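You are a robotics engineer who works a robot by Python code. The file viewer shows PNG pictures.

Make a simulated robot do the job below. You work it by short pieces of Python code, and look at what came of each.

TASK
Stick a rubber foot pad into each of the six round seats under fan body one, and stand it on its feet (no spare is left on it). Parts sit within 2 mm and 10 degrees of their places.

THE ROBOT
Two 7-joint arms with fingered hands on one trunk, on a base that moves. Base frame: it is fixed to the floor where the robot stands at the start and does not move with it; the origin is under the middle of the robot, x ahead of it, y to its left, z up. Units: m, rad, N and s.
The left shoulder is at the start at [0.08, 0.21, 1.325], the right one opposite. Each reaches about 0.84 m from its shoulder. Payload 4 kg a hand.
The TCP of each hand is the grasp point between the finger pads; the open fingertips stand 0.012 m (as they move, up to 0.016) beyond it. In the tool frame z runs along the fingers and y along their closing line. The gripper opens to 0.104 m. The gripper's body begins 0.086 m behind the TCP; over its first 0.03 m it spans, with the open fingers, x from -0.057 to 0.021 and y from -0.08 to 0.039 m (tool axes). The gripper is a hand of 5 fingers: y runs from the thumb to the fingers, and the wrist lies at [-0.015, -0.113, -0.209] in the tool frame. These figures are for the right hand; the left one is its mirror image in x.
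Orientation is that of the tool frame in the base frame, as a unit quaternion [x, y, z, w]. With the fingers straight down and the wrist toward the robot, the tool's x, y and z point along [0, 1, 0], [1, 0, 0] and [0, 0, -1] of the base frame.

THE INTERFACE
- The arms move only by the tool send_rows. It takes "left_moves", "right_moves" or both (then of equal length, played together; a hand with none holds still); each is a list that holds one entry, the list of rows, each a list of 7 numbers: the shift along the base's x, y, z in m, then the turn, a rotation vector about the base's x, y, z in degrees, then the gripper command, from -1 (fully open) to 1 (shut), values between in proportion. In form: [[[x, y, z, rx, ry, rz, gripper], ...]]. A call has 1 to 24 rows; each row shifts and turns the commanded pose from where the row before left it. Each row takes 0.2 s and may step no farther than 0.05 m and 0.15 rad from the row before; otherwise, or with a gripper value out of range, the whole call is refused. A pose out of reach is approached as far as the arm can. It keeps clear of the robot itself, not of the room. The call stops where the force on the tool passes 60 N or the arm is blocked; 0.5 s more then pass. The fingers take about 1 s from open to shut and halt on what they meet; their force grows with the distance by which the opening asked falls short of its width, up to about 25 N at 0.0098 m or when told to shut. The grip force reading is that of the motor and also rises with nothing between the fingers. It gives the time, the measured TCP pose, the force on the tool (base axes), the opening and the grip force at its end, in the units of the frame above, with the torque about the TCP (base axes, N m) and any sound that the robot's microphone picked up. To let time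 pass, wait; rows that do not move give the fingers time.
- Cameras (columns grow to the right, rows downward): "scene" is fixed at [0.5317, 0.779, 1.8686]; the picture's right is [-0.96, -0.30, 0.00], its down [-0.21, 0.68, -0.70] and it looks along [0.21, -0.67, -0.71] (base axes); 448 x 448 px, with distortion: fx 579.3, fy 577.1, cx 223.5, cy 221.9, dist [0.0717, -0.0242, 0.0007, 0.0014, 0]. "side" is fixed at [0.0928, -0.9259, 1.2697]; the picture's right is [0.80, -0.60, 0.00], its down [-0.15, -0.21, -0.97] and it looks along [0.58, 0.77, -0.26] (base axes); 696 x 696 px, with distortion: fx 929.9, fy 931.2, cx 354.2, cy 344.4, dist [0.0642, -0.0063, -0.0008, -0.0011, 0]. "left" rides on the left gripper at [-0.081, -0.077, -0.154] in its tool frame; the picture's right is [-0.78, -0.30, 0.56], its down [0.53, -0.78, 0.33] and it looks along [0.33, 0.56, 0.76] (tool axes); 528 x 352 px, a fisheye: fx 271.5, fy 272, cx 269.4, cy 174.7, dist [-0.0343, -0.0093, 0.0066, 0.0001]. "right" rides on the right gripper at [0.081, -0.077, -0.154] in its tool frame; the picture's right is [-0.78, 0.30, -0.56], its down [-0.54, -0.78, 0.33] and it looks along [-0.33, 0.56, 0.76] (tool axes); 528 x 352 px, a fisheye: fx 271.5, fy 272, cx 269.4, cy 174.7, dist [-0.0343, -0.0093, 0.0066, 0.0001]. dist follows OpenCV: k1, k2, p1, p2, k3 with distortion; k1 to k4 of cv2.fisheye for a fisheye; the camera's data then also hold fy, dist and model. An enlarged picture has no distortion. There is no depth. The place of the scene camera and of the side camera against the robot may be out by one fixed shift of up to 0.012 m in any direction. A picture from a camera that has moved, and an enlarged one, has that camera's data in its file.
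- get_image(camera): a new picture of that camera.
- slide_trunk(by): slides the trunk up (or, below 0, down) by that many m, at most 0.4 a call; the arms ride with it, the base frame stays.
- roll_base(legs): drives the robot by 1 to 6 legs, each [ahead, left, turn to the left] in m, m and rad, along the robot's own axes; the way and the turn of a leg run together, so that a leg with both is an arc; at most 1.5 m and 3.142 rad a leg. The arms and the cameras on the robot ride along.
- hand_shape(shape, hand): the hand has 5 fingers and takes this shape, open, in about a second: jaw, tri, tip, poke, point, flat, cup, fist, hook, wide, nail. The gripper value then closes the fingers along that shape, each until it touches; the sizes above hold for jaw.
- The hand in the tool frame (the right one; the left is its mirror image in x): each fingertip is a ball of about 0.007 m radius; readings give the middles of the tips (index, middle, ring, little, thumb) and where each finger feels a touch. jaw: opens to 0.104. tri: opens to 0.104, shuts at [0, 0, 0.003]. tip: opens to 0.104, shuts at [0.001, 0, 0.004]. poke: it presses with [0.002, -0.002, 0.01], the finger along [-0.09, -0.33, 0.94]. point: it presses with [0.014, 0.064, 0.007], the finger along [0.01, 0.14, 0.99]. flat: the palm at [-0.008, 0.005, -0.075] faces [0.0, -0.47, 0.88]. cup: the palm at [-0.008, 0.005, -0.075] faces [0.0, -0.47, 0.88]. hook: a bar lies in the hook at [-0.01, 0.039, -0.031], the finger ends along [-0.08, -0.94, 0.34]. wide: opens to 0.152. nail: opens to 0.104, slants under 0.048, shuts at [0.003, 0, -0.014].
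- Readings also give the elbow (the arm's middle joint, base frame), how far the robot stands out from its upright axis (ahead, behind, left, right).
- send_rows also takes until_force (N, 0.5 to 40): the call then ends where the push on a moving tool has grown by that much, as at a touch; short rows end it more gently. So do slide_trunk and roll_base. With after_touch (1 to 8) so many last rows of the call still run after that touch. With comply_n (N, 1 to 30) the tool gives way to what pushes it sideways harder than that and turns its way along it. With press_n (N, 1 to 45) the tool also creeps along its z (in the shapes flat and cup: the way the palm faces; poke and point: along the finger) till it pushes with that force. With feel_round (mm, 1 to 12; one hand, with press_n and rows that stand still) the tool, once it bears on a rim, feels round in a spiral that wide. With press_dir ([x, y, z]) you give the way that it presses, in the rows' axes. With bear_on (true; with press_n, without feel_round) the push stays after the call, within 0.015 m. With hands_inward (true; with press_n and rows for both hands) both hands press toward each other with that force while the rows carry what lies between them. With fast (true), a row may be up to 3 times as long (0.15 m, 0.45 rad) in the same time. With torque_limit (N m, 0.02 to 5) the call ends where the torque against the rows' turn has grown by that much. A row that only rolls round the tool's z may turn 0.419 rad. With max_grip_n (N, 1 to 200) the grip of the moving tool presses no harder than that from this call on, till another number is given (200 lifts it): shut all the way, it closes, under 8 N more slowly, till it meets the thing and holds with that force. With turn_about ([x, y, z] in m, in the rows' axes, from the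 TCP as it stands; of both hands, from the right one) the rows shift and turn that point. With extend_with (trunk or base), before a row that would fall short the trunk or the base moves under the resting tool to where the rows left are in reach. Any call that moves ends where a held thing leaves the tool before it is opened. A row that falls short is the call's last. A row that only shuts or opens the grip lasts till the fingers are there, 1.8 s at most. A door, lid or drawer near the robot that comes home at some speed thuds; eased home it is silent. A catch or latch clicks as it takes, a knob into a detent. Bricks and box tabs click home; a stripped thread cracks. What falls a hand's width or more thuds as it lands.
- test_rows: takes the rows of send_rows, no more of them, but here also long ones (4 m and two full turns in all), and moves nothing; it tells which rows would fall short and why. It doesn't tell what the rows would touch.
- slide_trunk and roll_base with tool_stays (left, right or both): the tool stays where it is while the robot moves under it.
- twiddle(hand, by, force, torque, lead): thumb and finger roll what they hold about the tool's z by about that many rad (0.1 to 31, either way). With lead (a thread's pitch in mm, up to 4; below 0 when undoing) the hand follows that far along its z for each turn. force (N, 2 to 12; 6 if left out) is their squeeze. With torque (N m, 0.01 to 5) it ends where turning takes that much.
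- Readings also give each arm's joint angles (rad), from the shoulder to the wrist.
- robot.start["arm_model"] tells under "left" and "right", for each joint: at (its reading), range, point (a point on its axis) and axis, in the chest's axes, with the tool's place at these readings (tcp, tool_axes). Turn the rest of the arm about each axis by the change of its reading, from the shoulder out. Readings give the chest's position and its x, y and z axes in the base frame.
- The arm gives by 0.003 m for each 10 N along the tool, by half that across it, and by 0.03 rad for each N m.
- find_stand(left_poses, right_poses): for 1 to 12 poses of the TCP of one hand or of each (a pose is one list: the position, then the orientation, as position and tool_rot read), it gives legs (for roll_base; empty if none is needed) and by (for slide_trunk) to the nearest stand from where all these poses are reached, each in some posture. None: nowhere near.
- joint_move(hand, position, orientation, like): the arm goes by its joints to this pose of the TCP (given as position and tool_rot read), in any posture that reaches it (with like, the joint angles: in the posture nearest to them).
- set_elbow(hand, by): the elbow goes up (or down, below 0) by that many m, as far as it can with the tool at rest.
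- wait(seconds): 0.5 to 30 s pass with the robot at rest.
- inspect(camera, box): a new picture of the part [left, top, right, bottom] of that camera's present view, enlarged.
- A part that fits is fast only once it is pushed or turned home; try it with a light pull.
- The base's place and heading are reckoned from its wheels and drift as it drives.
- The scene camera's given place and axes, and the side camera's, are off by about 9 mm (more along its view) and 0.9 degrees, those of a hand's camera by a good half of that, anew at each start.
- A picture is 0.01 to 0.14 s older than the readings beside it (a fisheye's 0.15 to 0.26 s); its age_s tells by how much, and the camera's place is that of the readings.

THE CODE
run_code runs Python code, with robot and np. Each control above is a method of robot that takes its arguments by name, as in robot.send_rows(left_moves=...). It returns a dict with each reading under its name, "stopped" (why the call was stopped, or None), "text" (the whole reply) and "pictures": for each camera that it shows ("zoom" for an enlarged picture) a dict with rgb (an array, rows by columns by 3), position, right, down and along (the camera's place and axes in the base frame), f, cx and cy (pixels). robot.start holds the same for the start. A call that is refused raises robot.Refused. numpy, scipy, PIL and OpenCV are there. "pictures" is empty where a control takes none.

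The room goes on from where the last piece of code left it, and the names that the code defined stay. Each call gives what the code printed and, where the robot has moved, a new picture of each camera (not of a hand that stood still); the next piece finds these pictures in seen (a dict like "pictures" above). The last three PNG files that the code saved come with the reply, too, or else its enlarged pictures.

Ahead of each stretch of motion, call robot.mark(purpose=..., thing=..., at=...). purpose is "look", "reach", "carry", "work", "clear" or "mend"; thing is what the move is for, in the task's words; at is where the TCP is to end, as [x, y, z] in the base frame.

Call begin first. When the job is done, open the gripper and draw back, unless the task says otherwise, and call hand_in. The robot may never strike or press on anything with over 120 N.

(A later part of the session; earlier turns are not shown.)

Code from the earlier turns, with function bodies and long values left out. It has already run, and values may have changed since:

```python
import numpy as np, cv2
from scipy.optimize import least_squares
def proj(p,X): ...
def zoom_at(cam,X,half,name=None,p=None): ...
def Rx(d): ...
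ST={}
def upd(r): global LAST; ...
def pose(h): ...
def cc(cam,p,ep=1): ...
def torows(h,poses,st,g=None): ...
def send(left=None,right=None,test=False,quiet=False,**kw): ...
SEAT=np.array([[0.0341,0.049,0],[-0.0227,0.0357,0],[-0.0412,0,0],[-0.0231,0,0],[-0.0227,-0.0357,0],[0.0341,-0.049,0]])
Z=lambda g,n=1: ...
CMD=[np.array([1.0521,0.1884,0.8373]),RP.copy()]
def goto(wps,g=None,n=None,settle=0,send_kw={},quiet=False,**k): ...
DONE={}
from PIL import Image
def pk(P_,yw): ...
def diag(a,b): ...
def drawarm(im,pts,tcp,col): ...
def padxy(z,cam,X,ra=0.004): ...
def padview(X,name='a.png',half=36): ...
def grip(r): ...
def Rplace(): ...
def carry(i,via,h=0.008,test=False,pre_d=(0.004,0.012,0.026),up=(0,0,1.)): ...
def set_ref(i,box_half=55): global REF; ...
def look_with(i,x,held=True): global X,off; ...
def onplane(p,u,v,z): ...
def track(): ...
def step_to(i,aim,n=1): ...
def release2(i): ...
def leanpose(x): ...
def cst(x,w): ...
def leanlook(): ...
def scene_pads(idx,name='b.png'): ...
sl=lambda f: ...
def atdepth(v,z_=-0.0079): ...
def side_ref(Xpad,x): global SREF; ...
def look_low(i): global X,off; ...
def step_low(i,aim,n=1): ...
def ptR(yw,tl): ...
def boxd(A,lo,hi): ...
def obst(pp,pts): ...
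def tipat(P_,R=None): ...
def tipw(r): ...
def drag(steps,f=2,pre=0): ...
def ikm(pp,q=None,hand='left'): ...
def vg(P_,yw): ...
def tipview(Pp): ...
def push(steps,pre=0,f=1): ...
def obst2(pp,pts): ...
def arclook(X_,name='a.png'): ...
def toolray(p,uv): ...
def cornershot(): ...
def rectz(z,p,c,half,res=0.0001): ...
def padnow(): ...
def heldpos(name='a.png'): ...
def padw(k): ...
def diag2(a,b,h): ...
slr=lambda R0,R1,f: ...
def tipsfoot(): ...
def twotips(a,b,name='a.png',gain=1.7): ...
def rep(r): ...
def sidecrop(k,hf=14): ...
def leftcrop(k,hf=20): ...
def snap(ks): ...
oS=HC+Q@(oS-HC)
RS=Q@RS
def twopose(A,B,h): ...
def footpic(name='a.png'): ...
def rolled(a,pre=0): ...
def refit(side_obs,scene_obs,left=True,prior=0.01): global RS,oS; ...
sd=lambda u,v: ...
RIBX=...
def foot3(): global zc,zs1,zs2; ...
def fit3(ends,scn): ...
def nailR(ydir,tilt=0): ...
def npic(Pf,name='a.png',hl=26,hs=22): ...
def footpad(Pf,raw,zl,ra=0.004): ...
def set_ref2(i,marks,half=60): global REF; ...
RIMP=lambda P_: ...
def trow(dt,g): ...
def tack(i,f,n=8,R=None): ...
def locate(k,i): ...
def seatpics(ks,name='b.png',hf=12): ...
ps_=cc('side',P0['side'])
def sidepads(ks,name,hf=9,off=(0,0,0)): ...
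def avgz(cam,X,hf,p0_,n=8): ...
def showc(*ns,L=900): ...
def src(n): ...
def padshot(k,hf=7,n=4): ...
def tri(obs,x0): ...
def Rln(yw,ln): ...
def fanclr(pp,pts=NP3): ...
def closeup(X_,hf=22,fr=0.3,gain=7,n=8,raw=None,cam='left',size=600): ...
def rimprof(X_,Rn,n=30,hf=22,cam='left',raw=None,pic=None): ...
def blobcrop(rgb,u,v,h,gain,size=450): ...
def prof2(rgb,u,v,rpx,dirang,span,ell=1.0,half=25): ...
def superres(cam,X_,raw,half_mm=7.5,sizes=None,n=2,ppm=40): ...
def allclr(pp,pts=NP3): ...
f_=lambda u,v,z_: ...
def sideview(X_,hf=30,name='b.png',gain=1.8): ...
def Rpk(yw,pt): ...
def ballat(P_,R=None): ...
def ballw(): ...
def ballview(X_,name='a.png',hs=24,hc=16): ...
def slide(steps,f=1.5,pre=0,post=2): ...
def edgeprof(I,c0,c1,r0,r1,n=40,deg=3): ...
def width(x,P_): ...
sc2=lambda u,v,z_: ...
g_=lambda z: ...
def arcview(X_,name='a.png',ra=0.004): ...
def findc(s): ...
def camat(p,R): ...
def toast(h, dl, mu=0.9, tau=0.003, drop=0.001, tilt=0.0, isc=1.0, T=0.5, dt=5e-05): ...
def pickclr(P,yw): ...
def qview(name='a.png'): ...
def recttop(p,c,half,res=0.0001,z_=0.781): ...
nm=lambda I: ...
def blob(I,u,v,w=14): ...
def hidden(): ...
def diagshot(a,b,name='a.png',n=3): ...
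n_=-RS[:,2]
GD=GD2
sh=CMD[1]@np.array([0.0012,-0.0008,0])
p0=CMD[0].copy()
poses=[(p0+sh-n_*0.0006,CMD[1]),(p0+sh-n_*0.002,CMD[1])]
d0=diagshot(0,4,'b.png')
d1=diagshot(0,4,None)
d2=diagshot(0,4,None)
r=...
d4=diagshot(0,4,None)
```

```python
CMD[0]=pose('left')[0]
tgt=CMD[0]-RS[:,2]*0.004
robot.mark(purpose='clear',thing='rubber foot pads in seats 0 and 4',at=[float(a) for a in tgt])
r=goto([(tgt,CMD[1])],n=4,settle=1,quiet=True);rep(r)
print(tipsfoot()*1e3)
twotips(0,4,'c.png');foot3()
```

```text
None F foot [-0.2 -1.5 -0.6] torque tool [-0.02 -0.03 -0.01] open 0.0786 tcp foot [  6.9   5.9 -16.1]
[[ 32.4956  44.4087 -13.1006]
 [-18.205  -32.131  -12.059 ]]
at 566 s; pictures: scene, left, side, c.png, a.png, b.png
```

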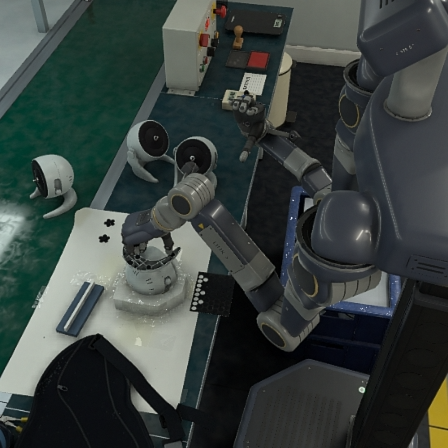

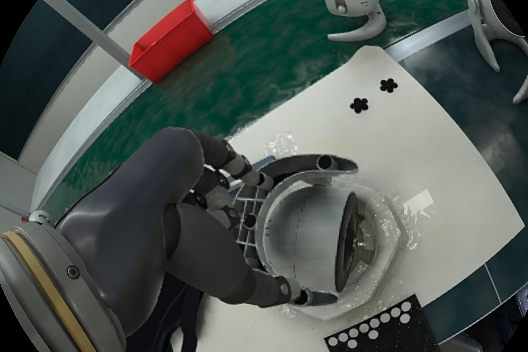

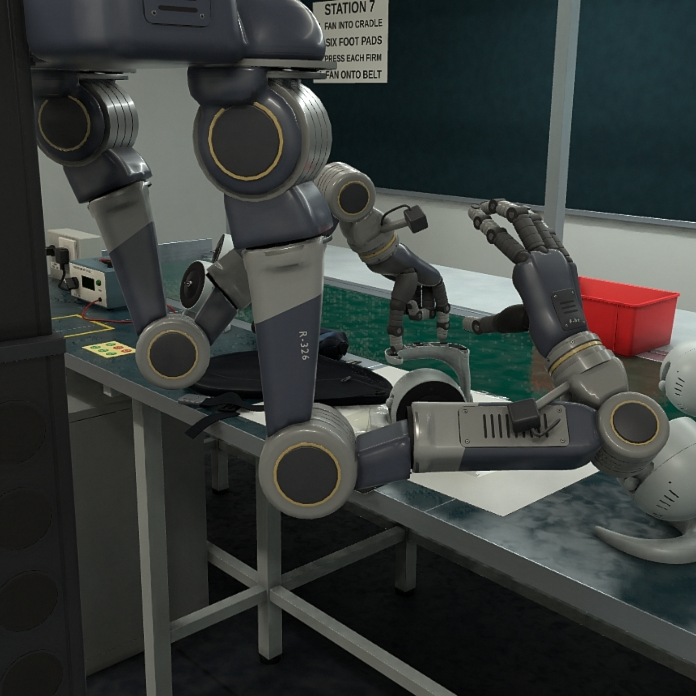

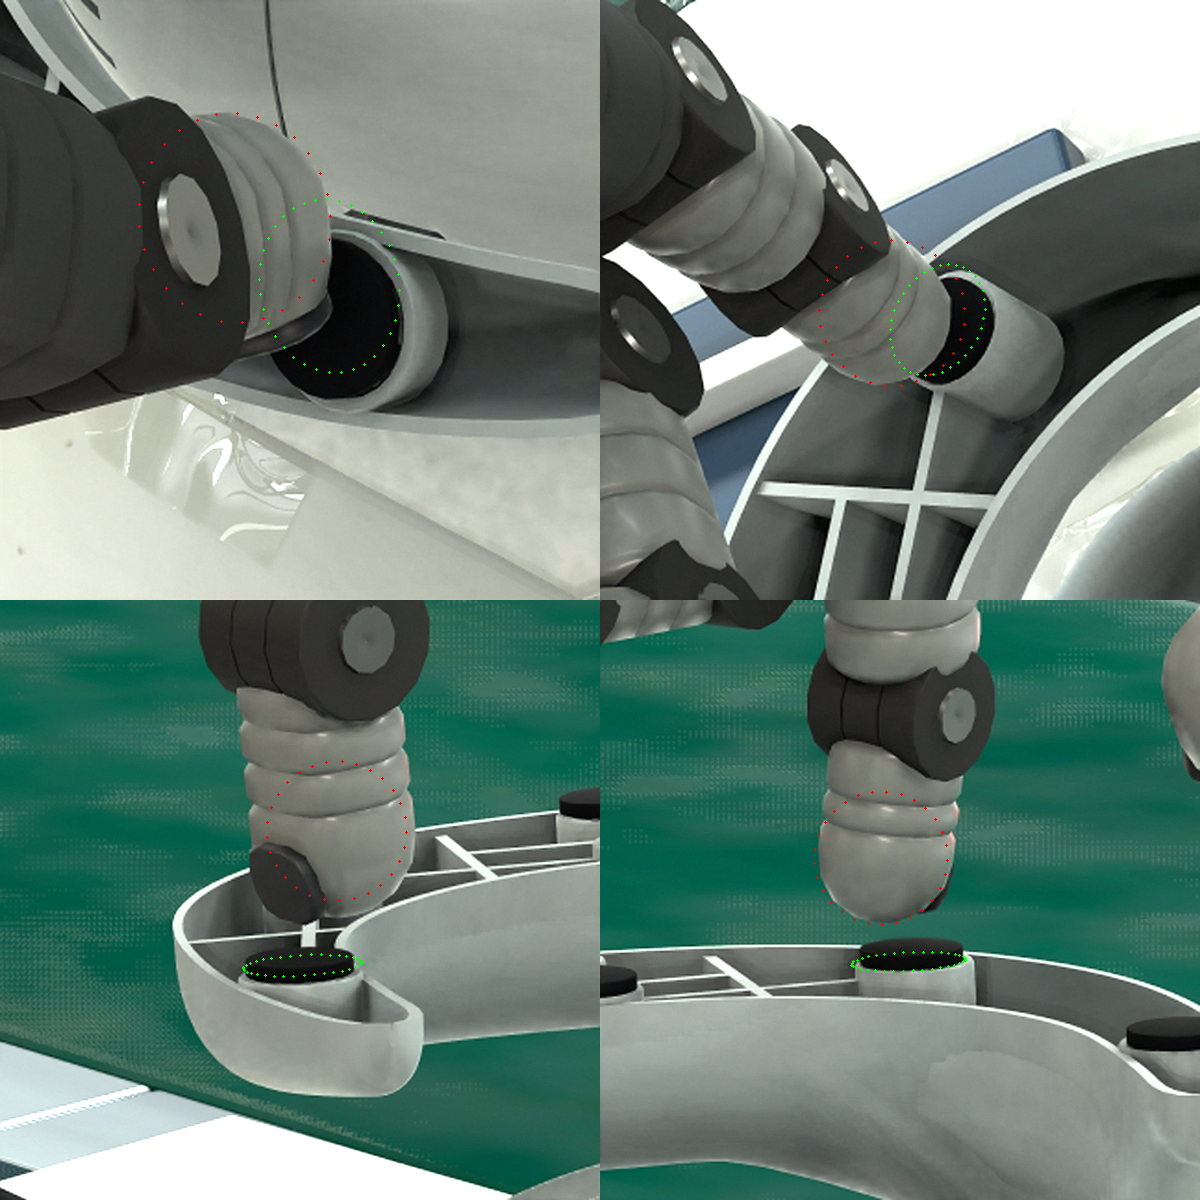

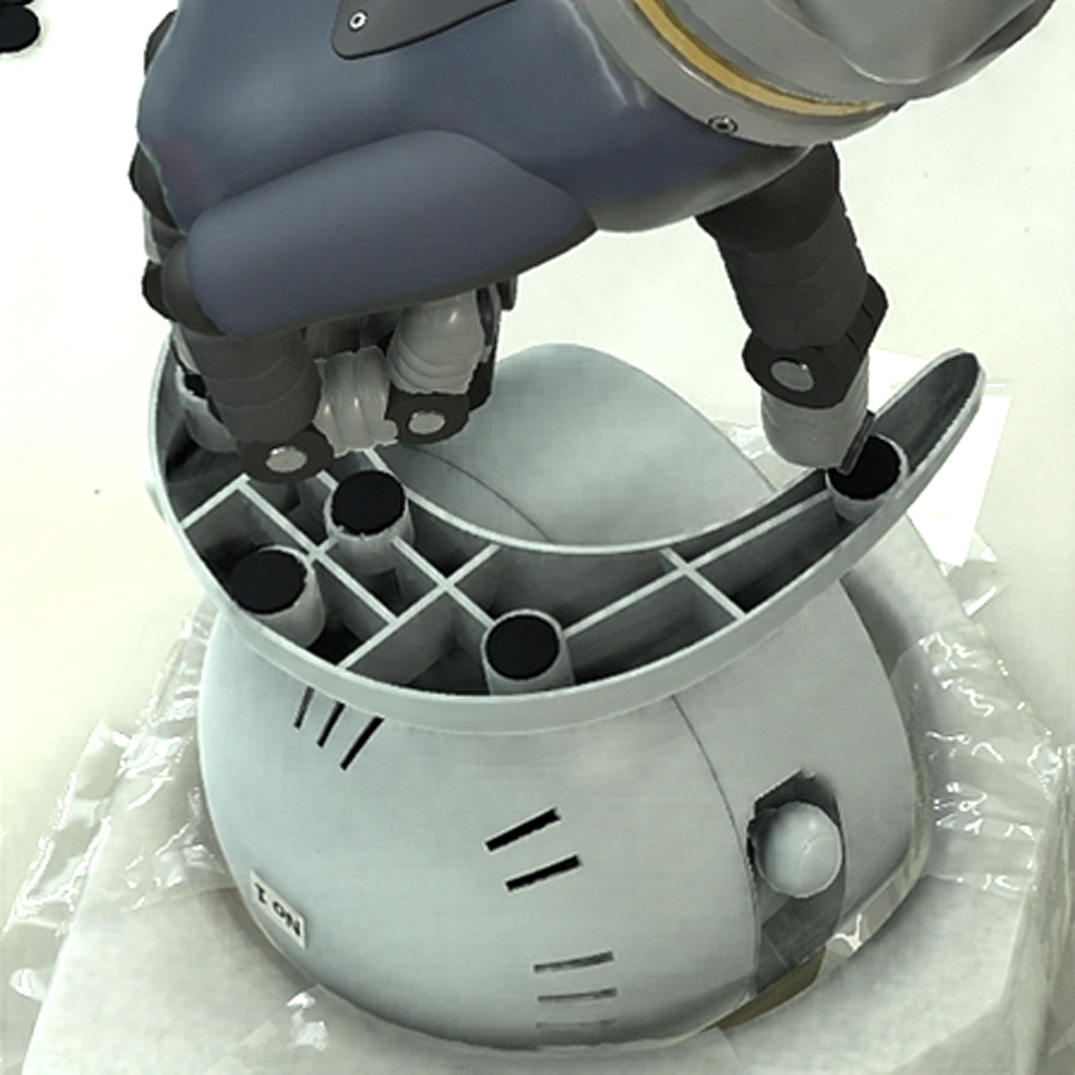

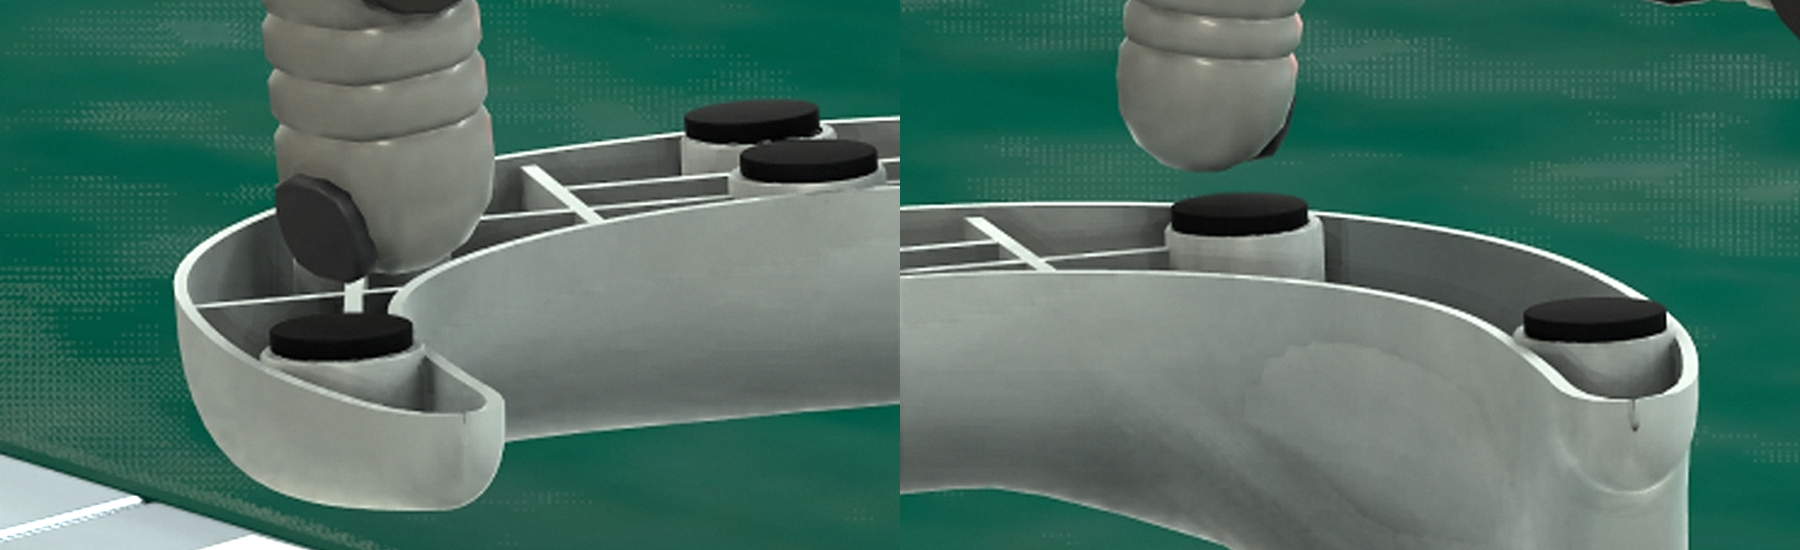

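```python
k_=findc('fit3(')
pc_=fit3([(0,-1,261,352),(0,1,426,342),(2,1,836,131),(3,-1,729,181),(3,1,886,168),(4,-1,1165,230),(4,1,1323,222),(5,-1,1514,336),(5,1,1676,327)],
 [(RIBX['b'],447,586,0.6),(RIBX['c'],680,561,0.6),(RIBX['d'],318,556,0.8)])
print(np.round(tipsfoot()*1e3,1));zl,z=footpic('a.png');twotips(0,4,'b.png')
print(np.array(ST['left_fingertips']), np.round(RS.T@CMD[1],3))
```

```text
moved [-0.04 -0.81 -0.35] [ 0.68 -0.35 -0.52] res [-0.9 -2.1  2.9  2.4 -2.1  0.2  1.8 -0.4 -0.6  0.6 -0.8  1.1  1.3 -2.5
 -0.8  0.7  1.5  0.1 -1.   1.   0.4 -1.2 -1.2  0.5] tilt 6.3 head [0.9216 0.0221 0.8314]
[[ 32.1  44.4 -13.9]
 [-19.4 -31.6 -12.3]]
[[ 0.0001  0.0456  0.0043]
 [ 0.0079 -0.0025 -0.0461]
 [ 0.0248 -0.0072 -0.0558]
 [ 0.0366 -0.0083 -0.0623]
 [-0.0003 -0.0462  0.0027]] [[-0.826 -0.563  0.013]
 [ 0.563 -0.826 -0.001]
 [ 0.011  0.006  1.   ]]
at 566 s; pictures: a.png, b.png
```

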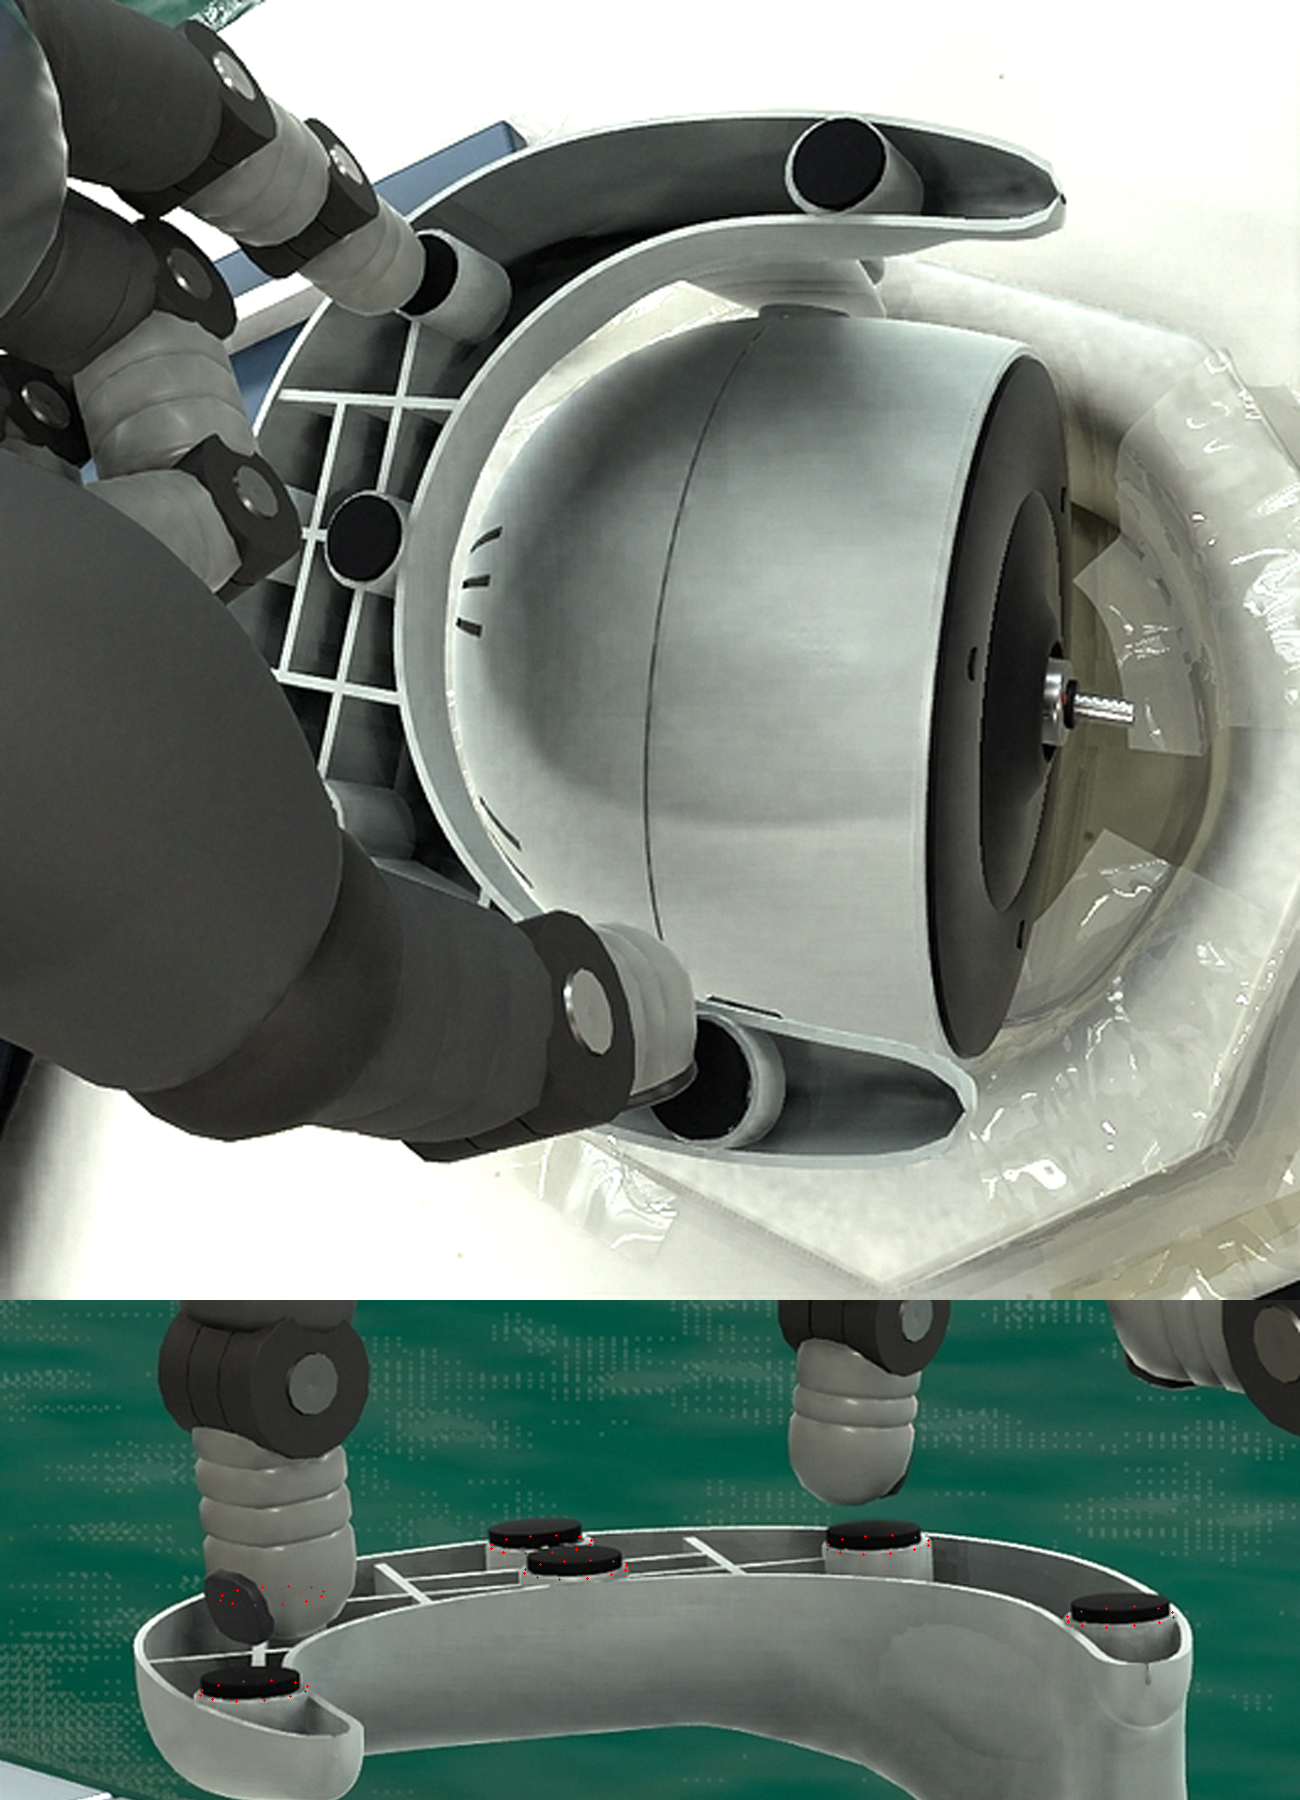

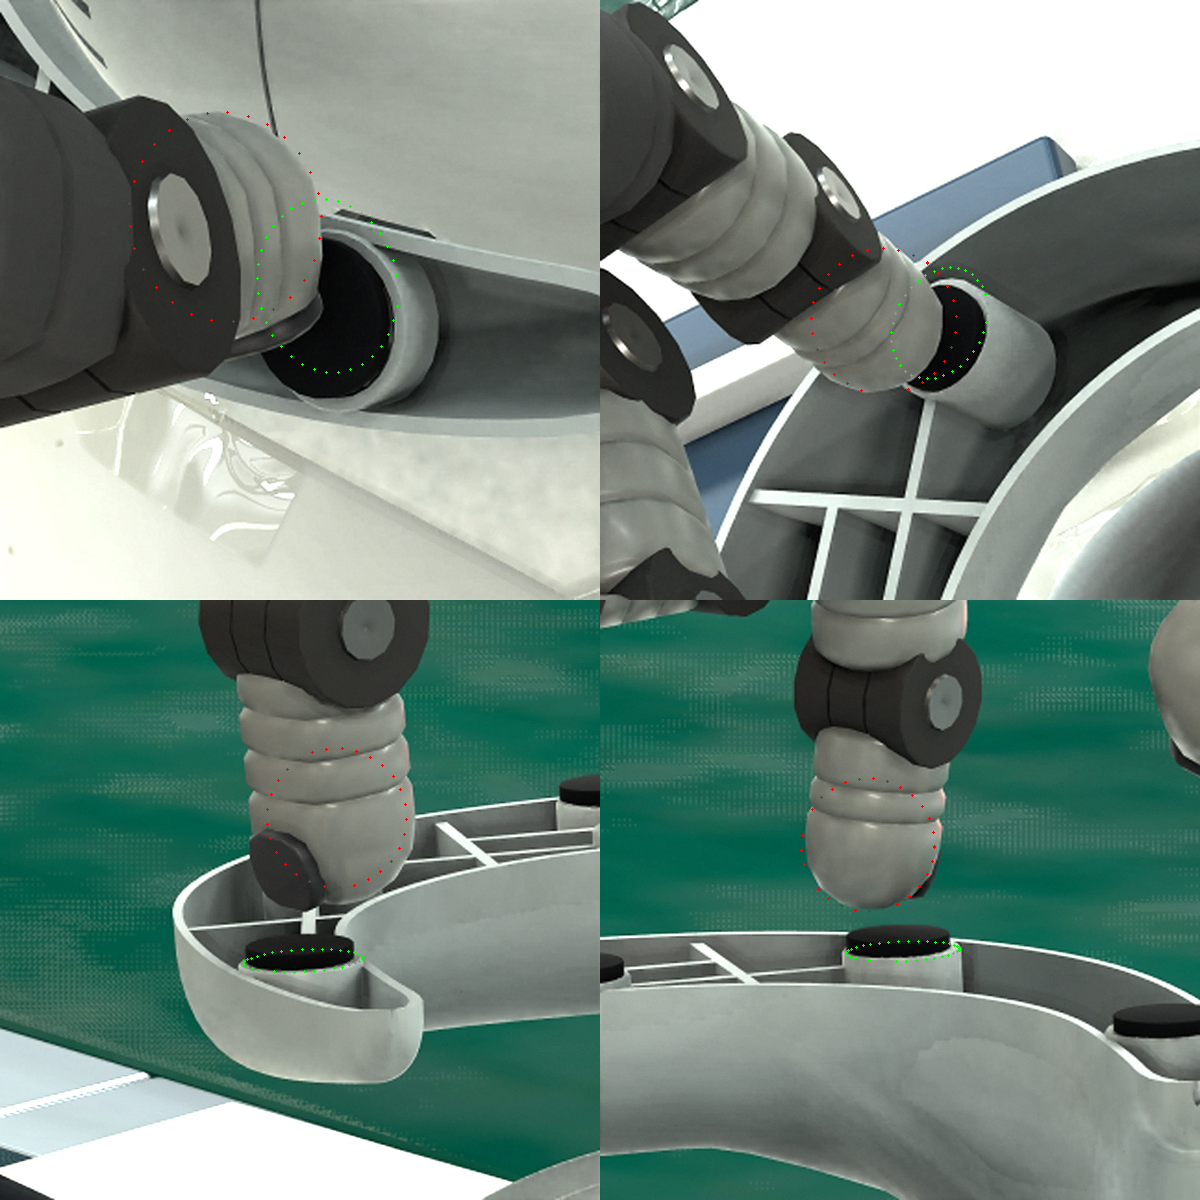

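```python
TT=np.array(ST['left_fingertips'])[[4,0]]
uF=np.array([0.563,0.826,0]);uF/=np.linalg.norm(uF)
Rt0=diag2(0,4,0)[1]@Rx(-4.5)
def thumbpose(s,z,R=None,k=0):
    R=Rt0 if R is None else R
    c=SEAT[k]+DONE[k];c=np.array([c[0],c[1],0])+uF*s*1e-3+[0,0,z*1e-3]
    return oS+RS@c-R@TT[0],R
A=thumbpose(-13,-12.5);B=thumbpose(-13.5,-8.6)
for pp in(A,B): print(np.round((pp[0]+TT@pp[1].T-oS)@RS*1e3,1))
err0=pose('left')[0]-CMD[0];print('err',err0*1e3,DONE[0])
ref0=diagshot(0,4,None)
robot.mark(purpose='reach',thing='rubber foot pad in seat 0',at=[float(a) for a in B[0]])
r=goto([A,B],n=5,settle=2,quiet=True,send_kw=dict(until_force=1.5));rep(r)
print(np.round(tipsfoot()*1e3,1));twotips(0,4,'a.png')
```

```text
[[ 26.4  38.3 -12.5]
 [-24.8 -37.7 -18.1]]
[[ 26.1  37.8  -8.6]
 [-25.1 -38.2 -14.2]]
err [ 0.1792 -0.6879 -0.0701] [-0.0004  0.     -0.001 ]
None F foot [ 0.1 -0.2  0.3] torque tool [-0.01 -0.    0.03] open 0.0786 tcp foot [ -0.3   2.  -15.1]
[[ 25.2  40.2  -8.9]
 [-25.6 -36.1 -14.3]]
at 567 s; pictures: scene, left, side, a.png
```

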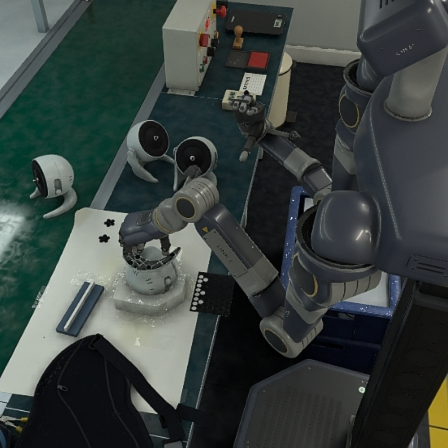

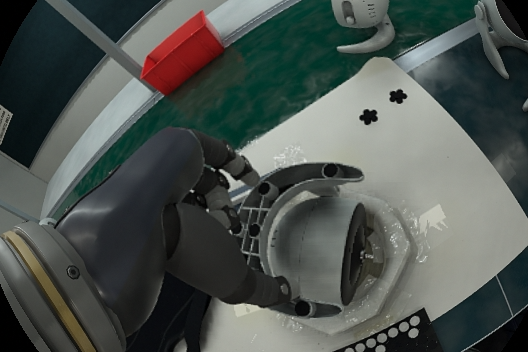

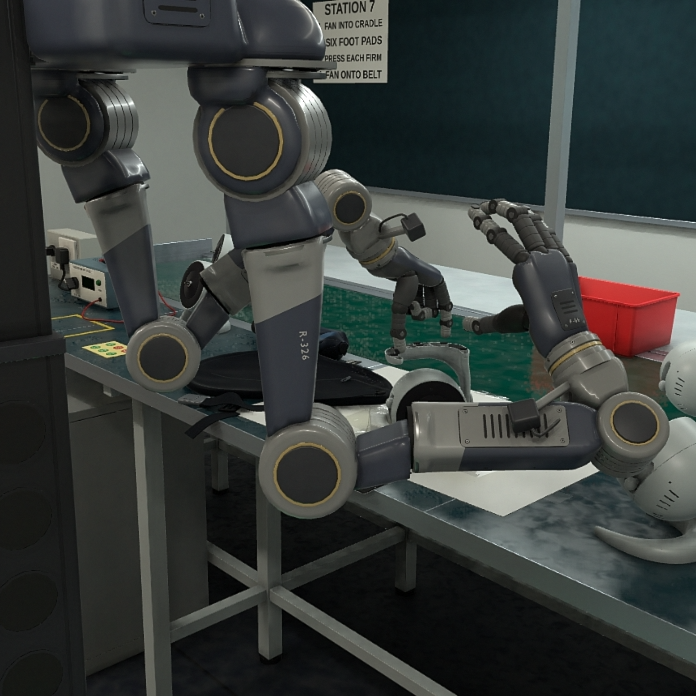

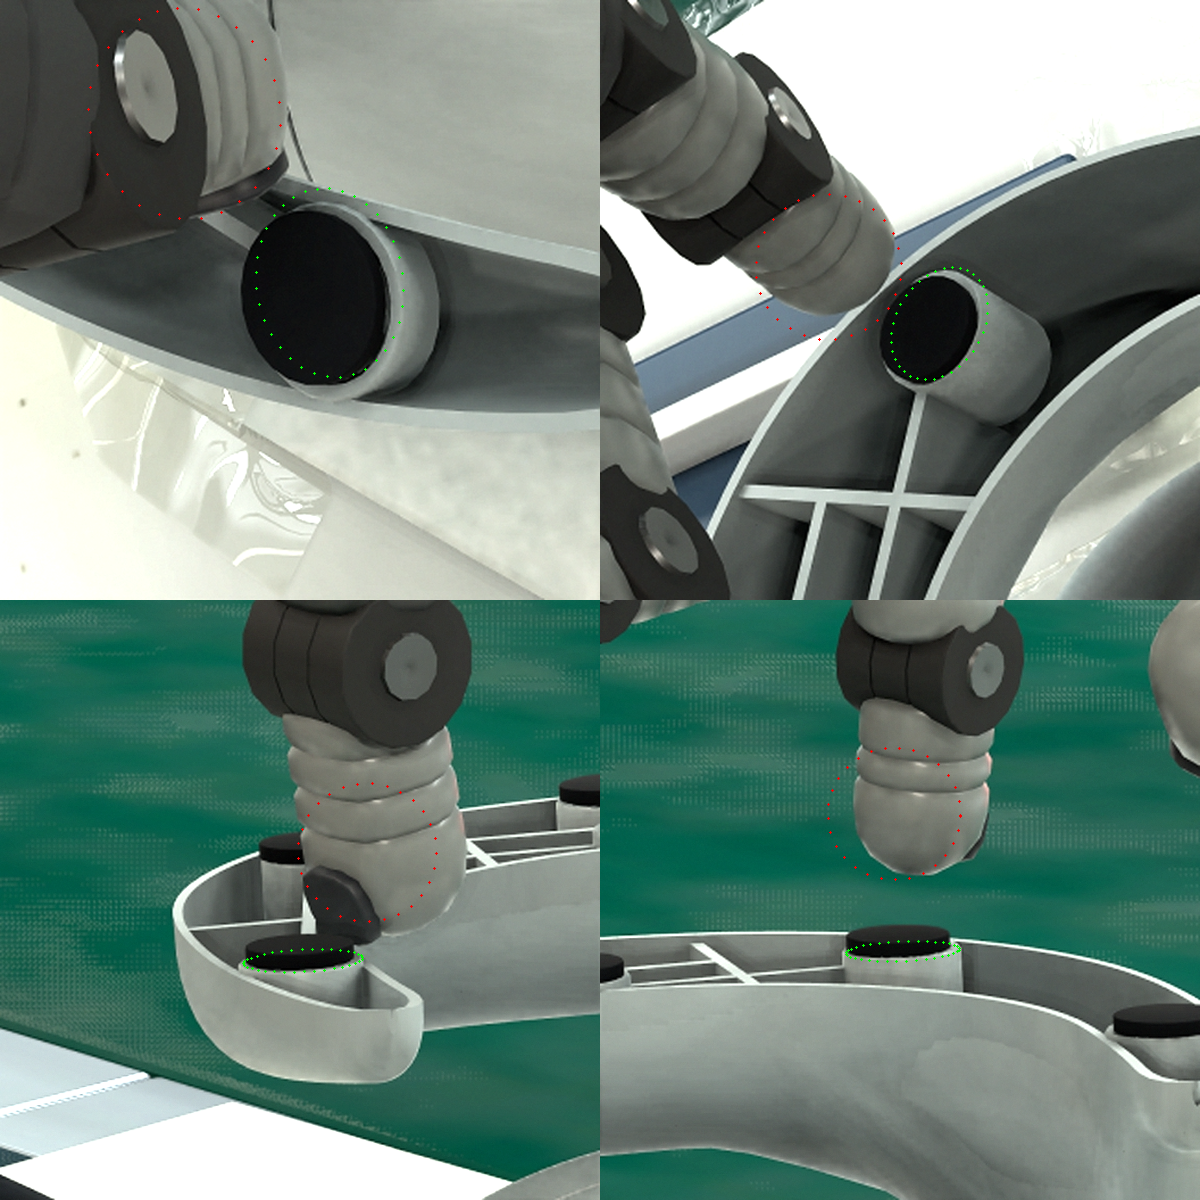

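```python
r=robot.get_image(camera='side');print([k for k in r.keys()])
try:
    upd(r)
except Exception as e: print(e)
print(np.round(tipsfoot()*1e3,1))
twotips(0,4,'a.png')
```

```text
['stopped', 'text', 'taken', 'pictures']
[[ 25.2  40.2  -8.9]
 [-25.6 -36.1 -14.3]]
at 567 s; pictures: a.png
```

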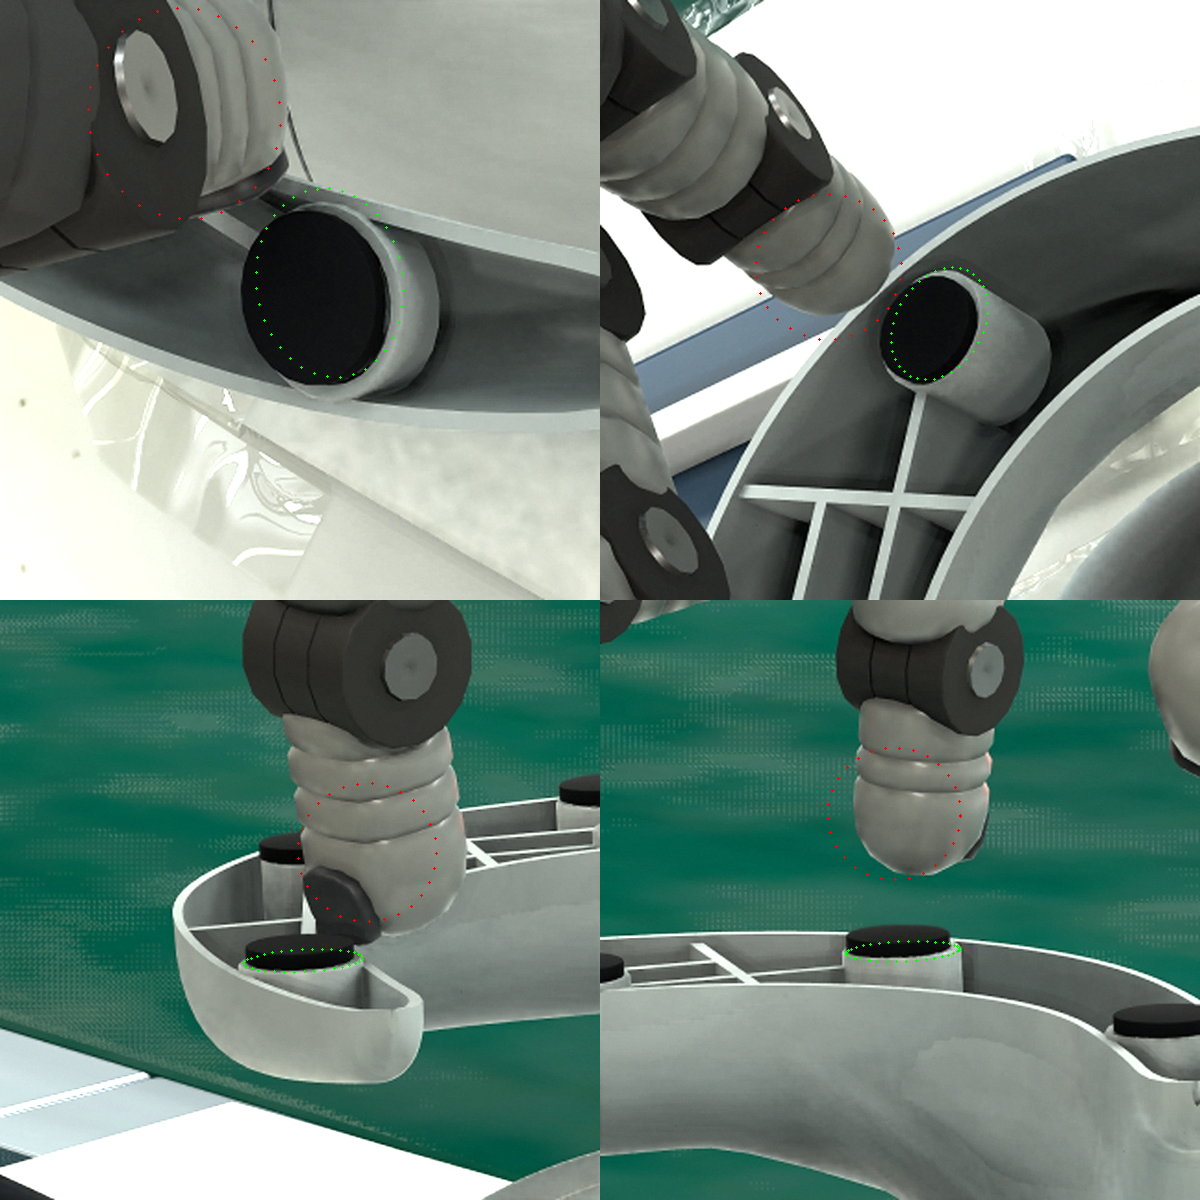

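```python
def pair0(k=0,name='a.png',hl=14,hs=11):
    global pL0,pS0
    raw=cc('left',robot.get_image(camera='left')['pictures']['left'])
    zl=zoom_at('left',oS+RS@(SEAT[k]+[-0.002,-0.003,-0.002]),hl,None,raw);zs_=zoom_at('side',oS+RS@(SEAT[k]+[-0.002,-0.003,-0.002]),hs,None,ps_)
    pL0,pS0=cc('left',zl),cc('side',zs_)
    im=np.hstack([cv2.resize(np.clip(255*(z['rgb']/255*1.8)**0.75,0,255).astype(np.uint8),(800,800),interpolation=cv2.INTER_CUBIC) for z in(zl,zs_)])
    if name: Image.fromarray(im).save(name)
    return im
im_a=pair0();print(pL0['rgb'].shape,pS0['rgb'].shape)
```

```text
(528, 528, 3) (696, 696, 3)
at 567 s; pictures: a.png
```

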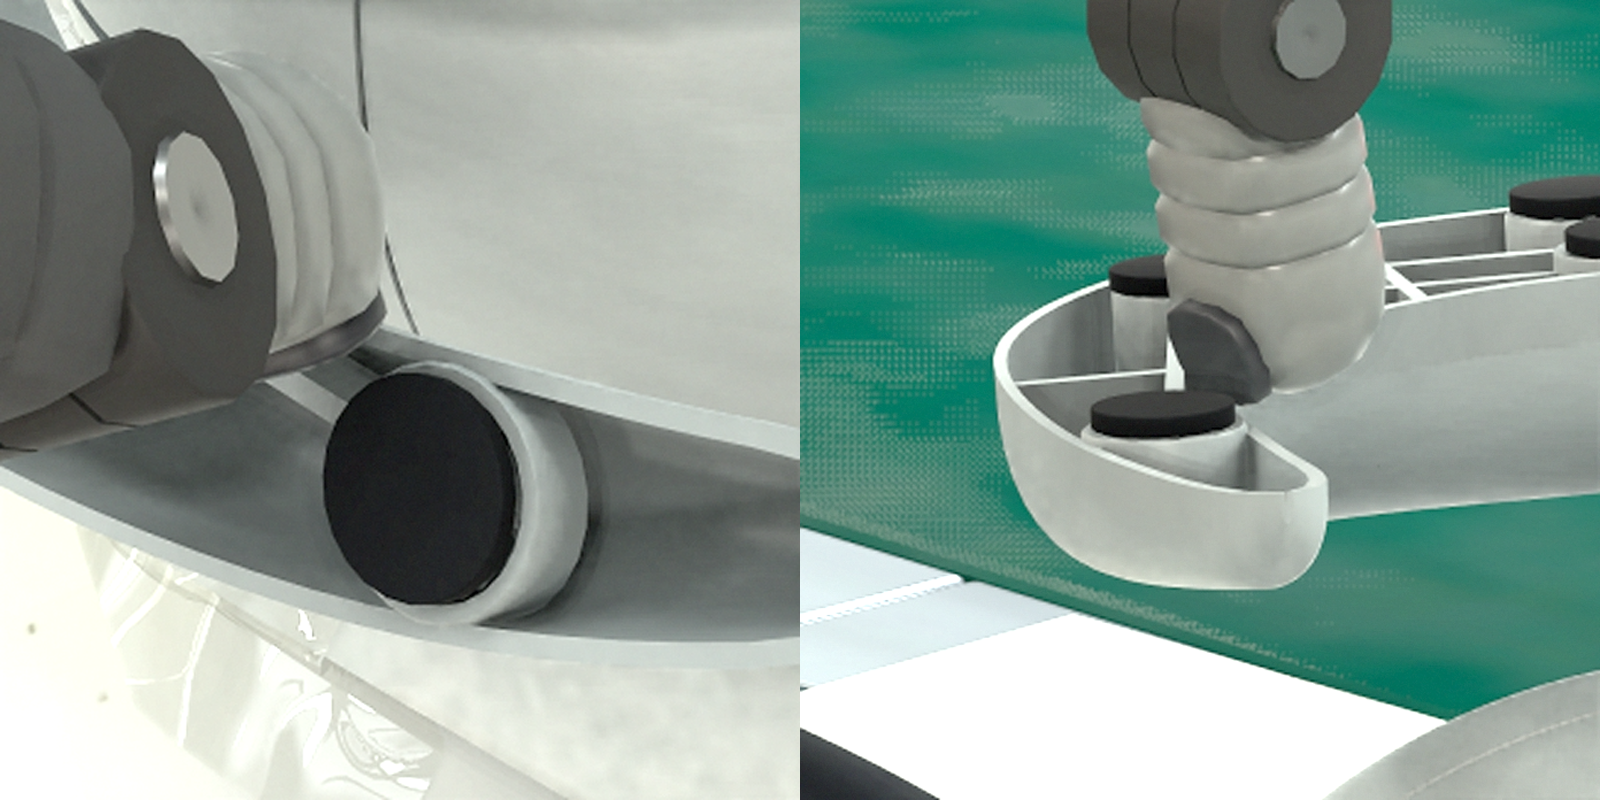

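```python
def tri0(l,s):
    obs=[(pL0,(np.array(l)+.5)*528/800-.5),(pS0,(np.array(s)-[800,0]+.5)*696/800-.5)]
    return obs
Xp0=oS+RS@(SEAT[0]+[-0.0004,0,-0.0015])
o0=tri0((413,488),(1162,405));offs=[uv-proj(p,Xp0)[0] for p,uv in o0];print(offs)
for l,s in[((386,312),(1258,399)),((375,330),(1238,402))]:
    o=tri0(l,s);s_=least_squares(lambda X_:np.concatenate([proj(p,X_)[0]+d-uv for (p,uv),d in zip(o,offs)]),Xp0,x_scale=0.001)
    d=RS.T@(s_.x-Xp0)*1e3;print(np.round(d,2),'u',round(d@uF,2),'v',round(d@np.array([-0.826,0.563,0]),2),np.round(s_.fun,1))
```

```text
[array([-4.0626, 15.7866]), array([-2.8558, -0.0712])]
[-3.74 -8.01  0.85] u -8.72 v -1.42 [ 0.6 -0.9 -1.2 -0.2]
[-4.47 -6.78  1.14] u -8.12 v -0.13 [-0.5  0.7  0.9  0.2]
at 567 s; pictures: none, as the robot has not moved
```

```python
tgt=CMD[0]+RS@uF*0.0028
robot.mark(purpose='work',thing='rubber foot pad in seat 0 (try whether it is fast)',at=[float(a) for a in tgt])
r=goto([(tgt,CMD[1])],n=4,settle=3,quiet=True);rep(r);print(np.round(tipsfoot()*1e3,1))
im_b=pair0(name=None);Image.fromarray(np.vstack([im_a[200:700],im_b[200:700]])).save('a.png')
```

```text
None F foot [ 0.3 -0.2  0.1] torque tool [-0.02 -0.    0.01] open 0.0796 tcp foot [  2.5   4.6 -13.8]
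[[ 28.5  44.   -6.7]
 [-22.7 -33.6 -13.1]]
at 569 s; pictures: scene, left, side, a.png
```

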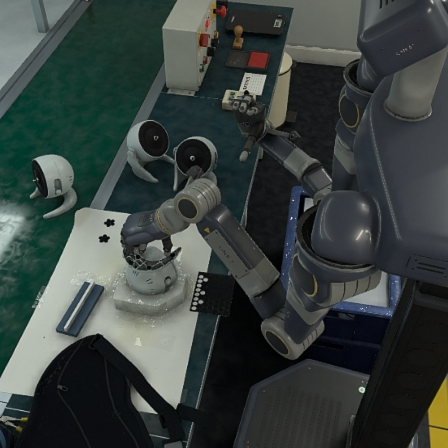

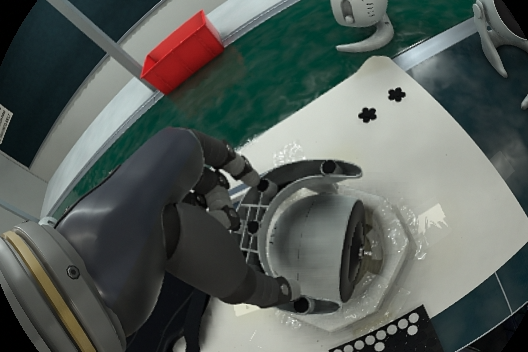

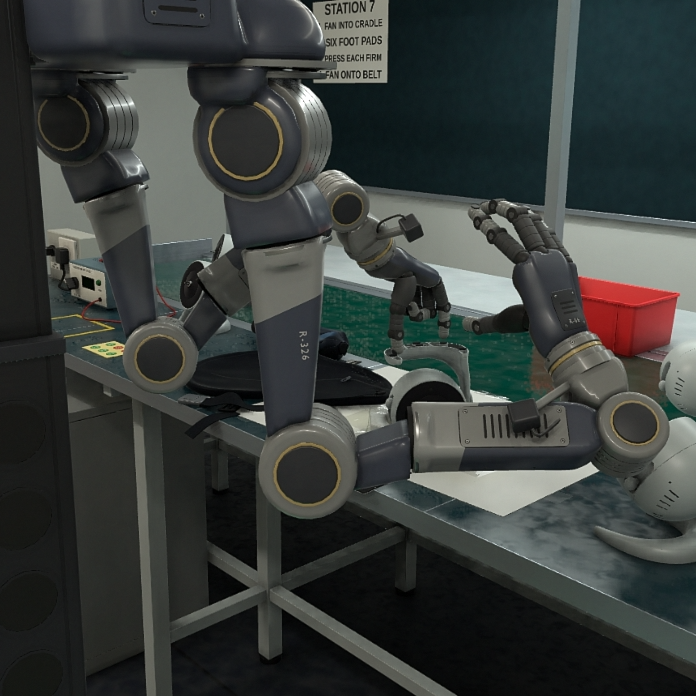

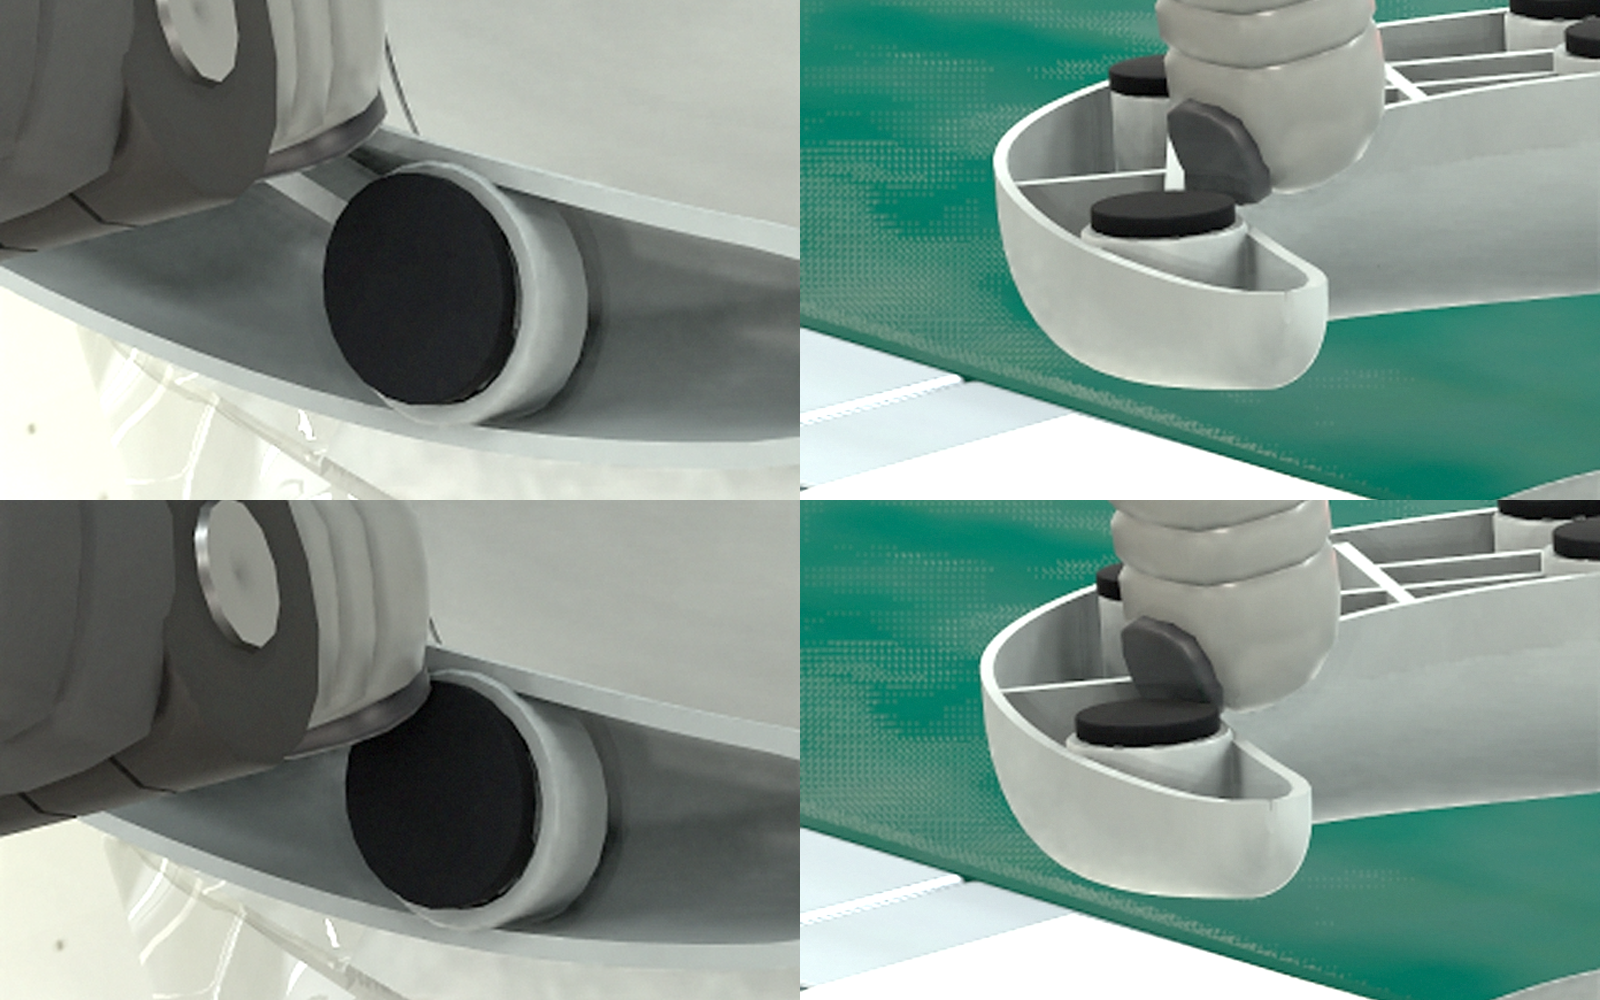

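```python
def relpad(cl,cs,pts):
    o0=tri0(cl,cs);offs=[uv-proj(p,Xp0)[0] for p,uv in o0]
    for l,s in pts:
        o=tri0(l,s);s_=least_squares(lambda X_:np.concatenate([proj(p,X_)[0]+d-uv for (p,uv),d in zip(o,offs)]),Xp0,x_scale=0.001)
        d=RS.T@(s_.x-Xp0)*1e3;print(np.round(d,2),'u',round(d@uF,2),'v',round(d@np.array([-0.826,0.563,0]),2),np.round(s_.fun,1))
relpad((435,493),(1146,413),[((429,385),(1212,409)),((418,403),(1192,411))])
def big0(X_,name='a.png'):
    I=superres('side',X_,ps_,half_mm=11,sizes=[40,44,48,52],n=2,ppm=50)
    raw=cc('left',robot.get_image(camera='left')['pictures']['left'])
    J=superres('left',X_,raw,half_mm=11,sizes=[36,40,44],n=2,ppm=50)
    im=np.hstack([np.clip(255*(np.maximum(a,0)/150)**0.7,0,255).astype(np.uint8) for a in(I,J)])
    if name: Image.fromarray(cv2.resize(im,None,fx=0.8,fy=0.8,interpolation=cv2.INTER_AREA)).save(name)
    return im
i1=big0(Xp0)
```

```text
[-1.56 -5.19  0.37] u -5.17 v -1.63 [ 1.  -1.6 -2.1 -0.4]
[-2.25 -3.98  0.58] u -4.55 v -0.38 [-0.1  0.1  0.2  0. ]
at 569 s; pictures: a.png
```

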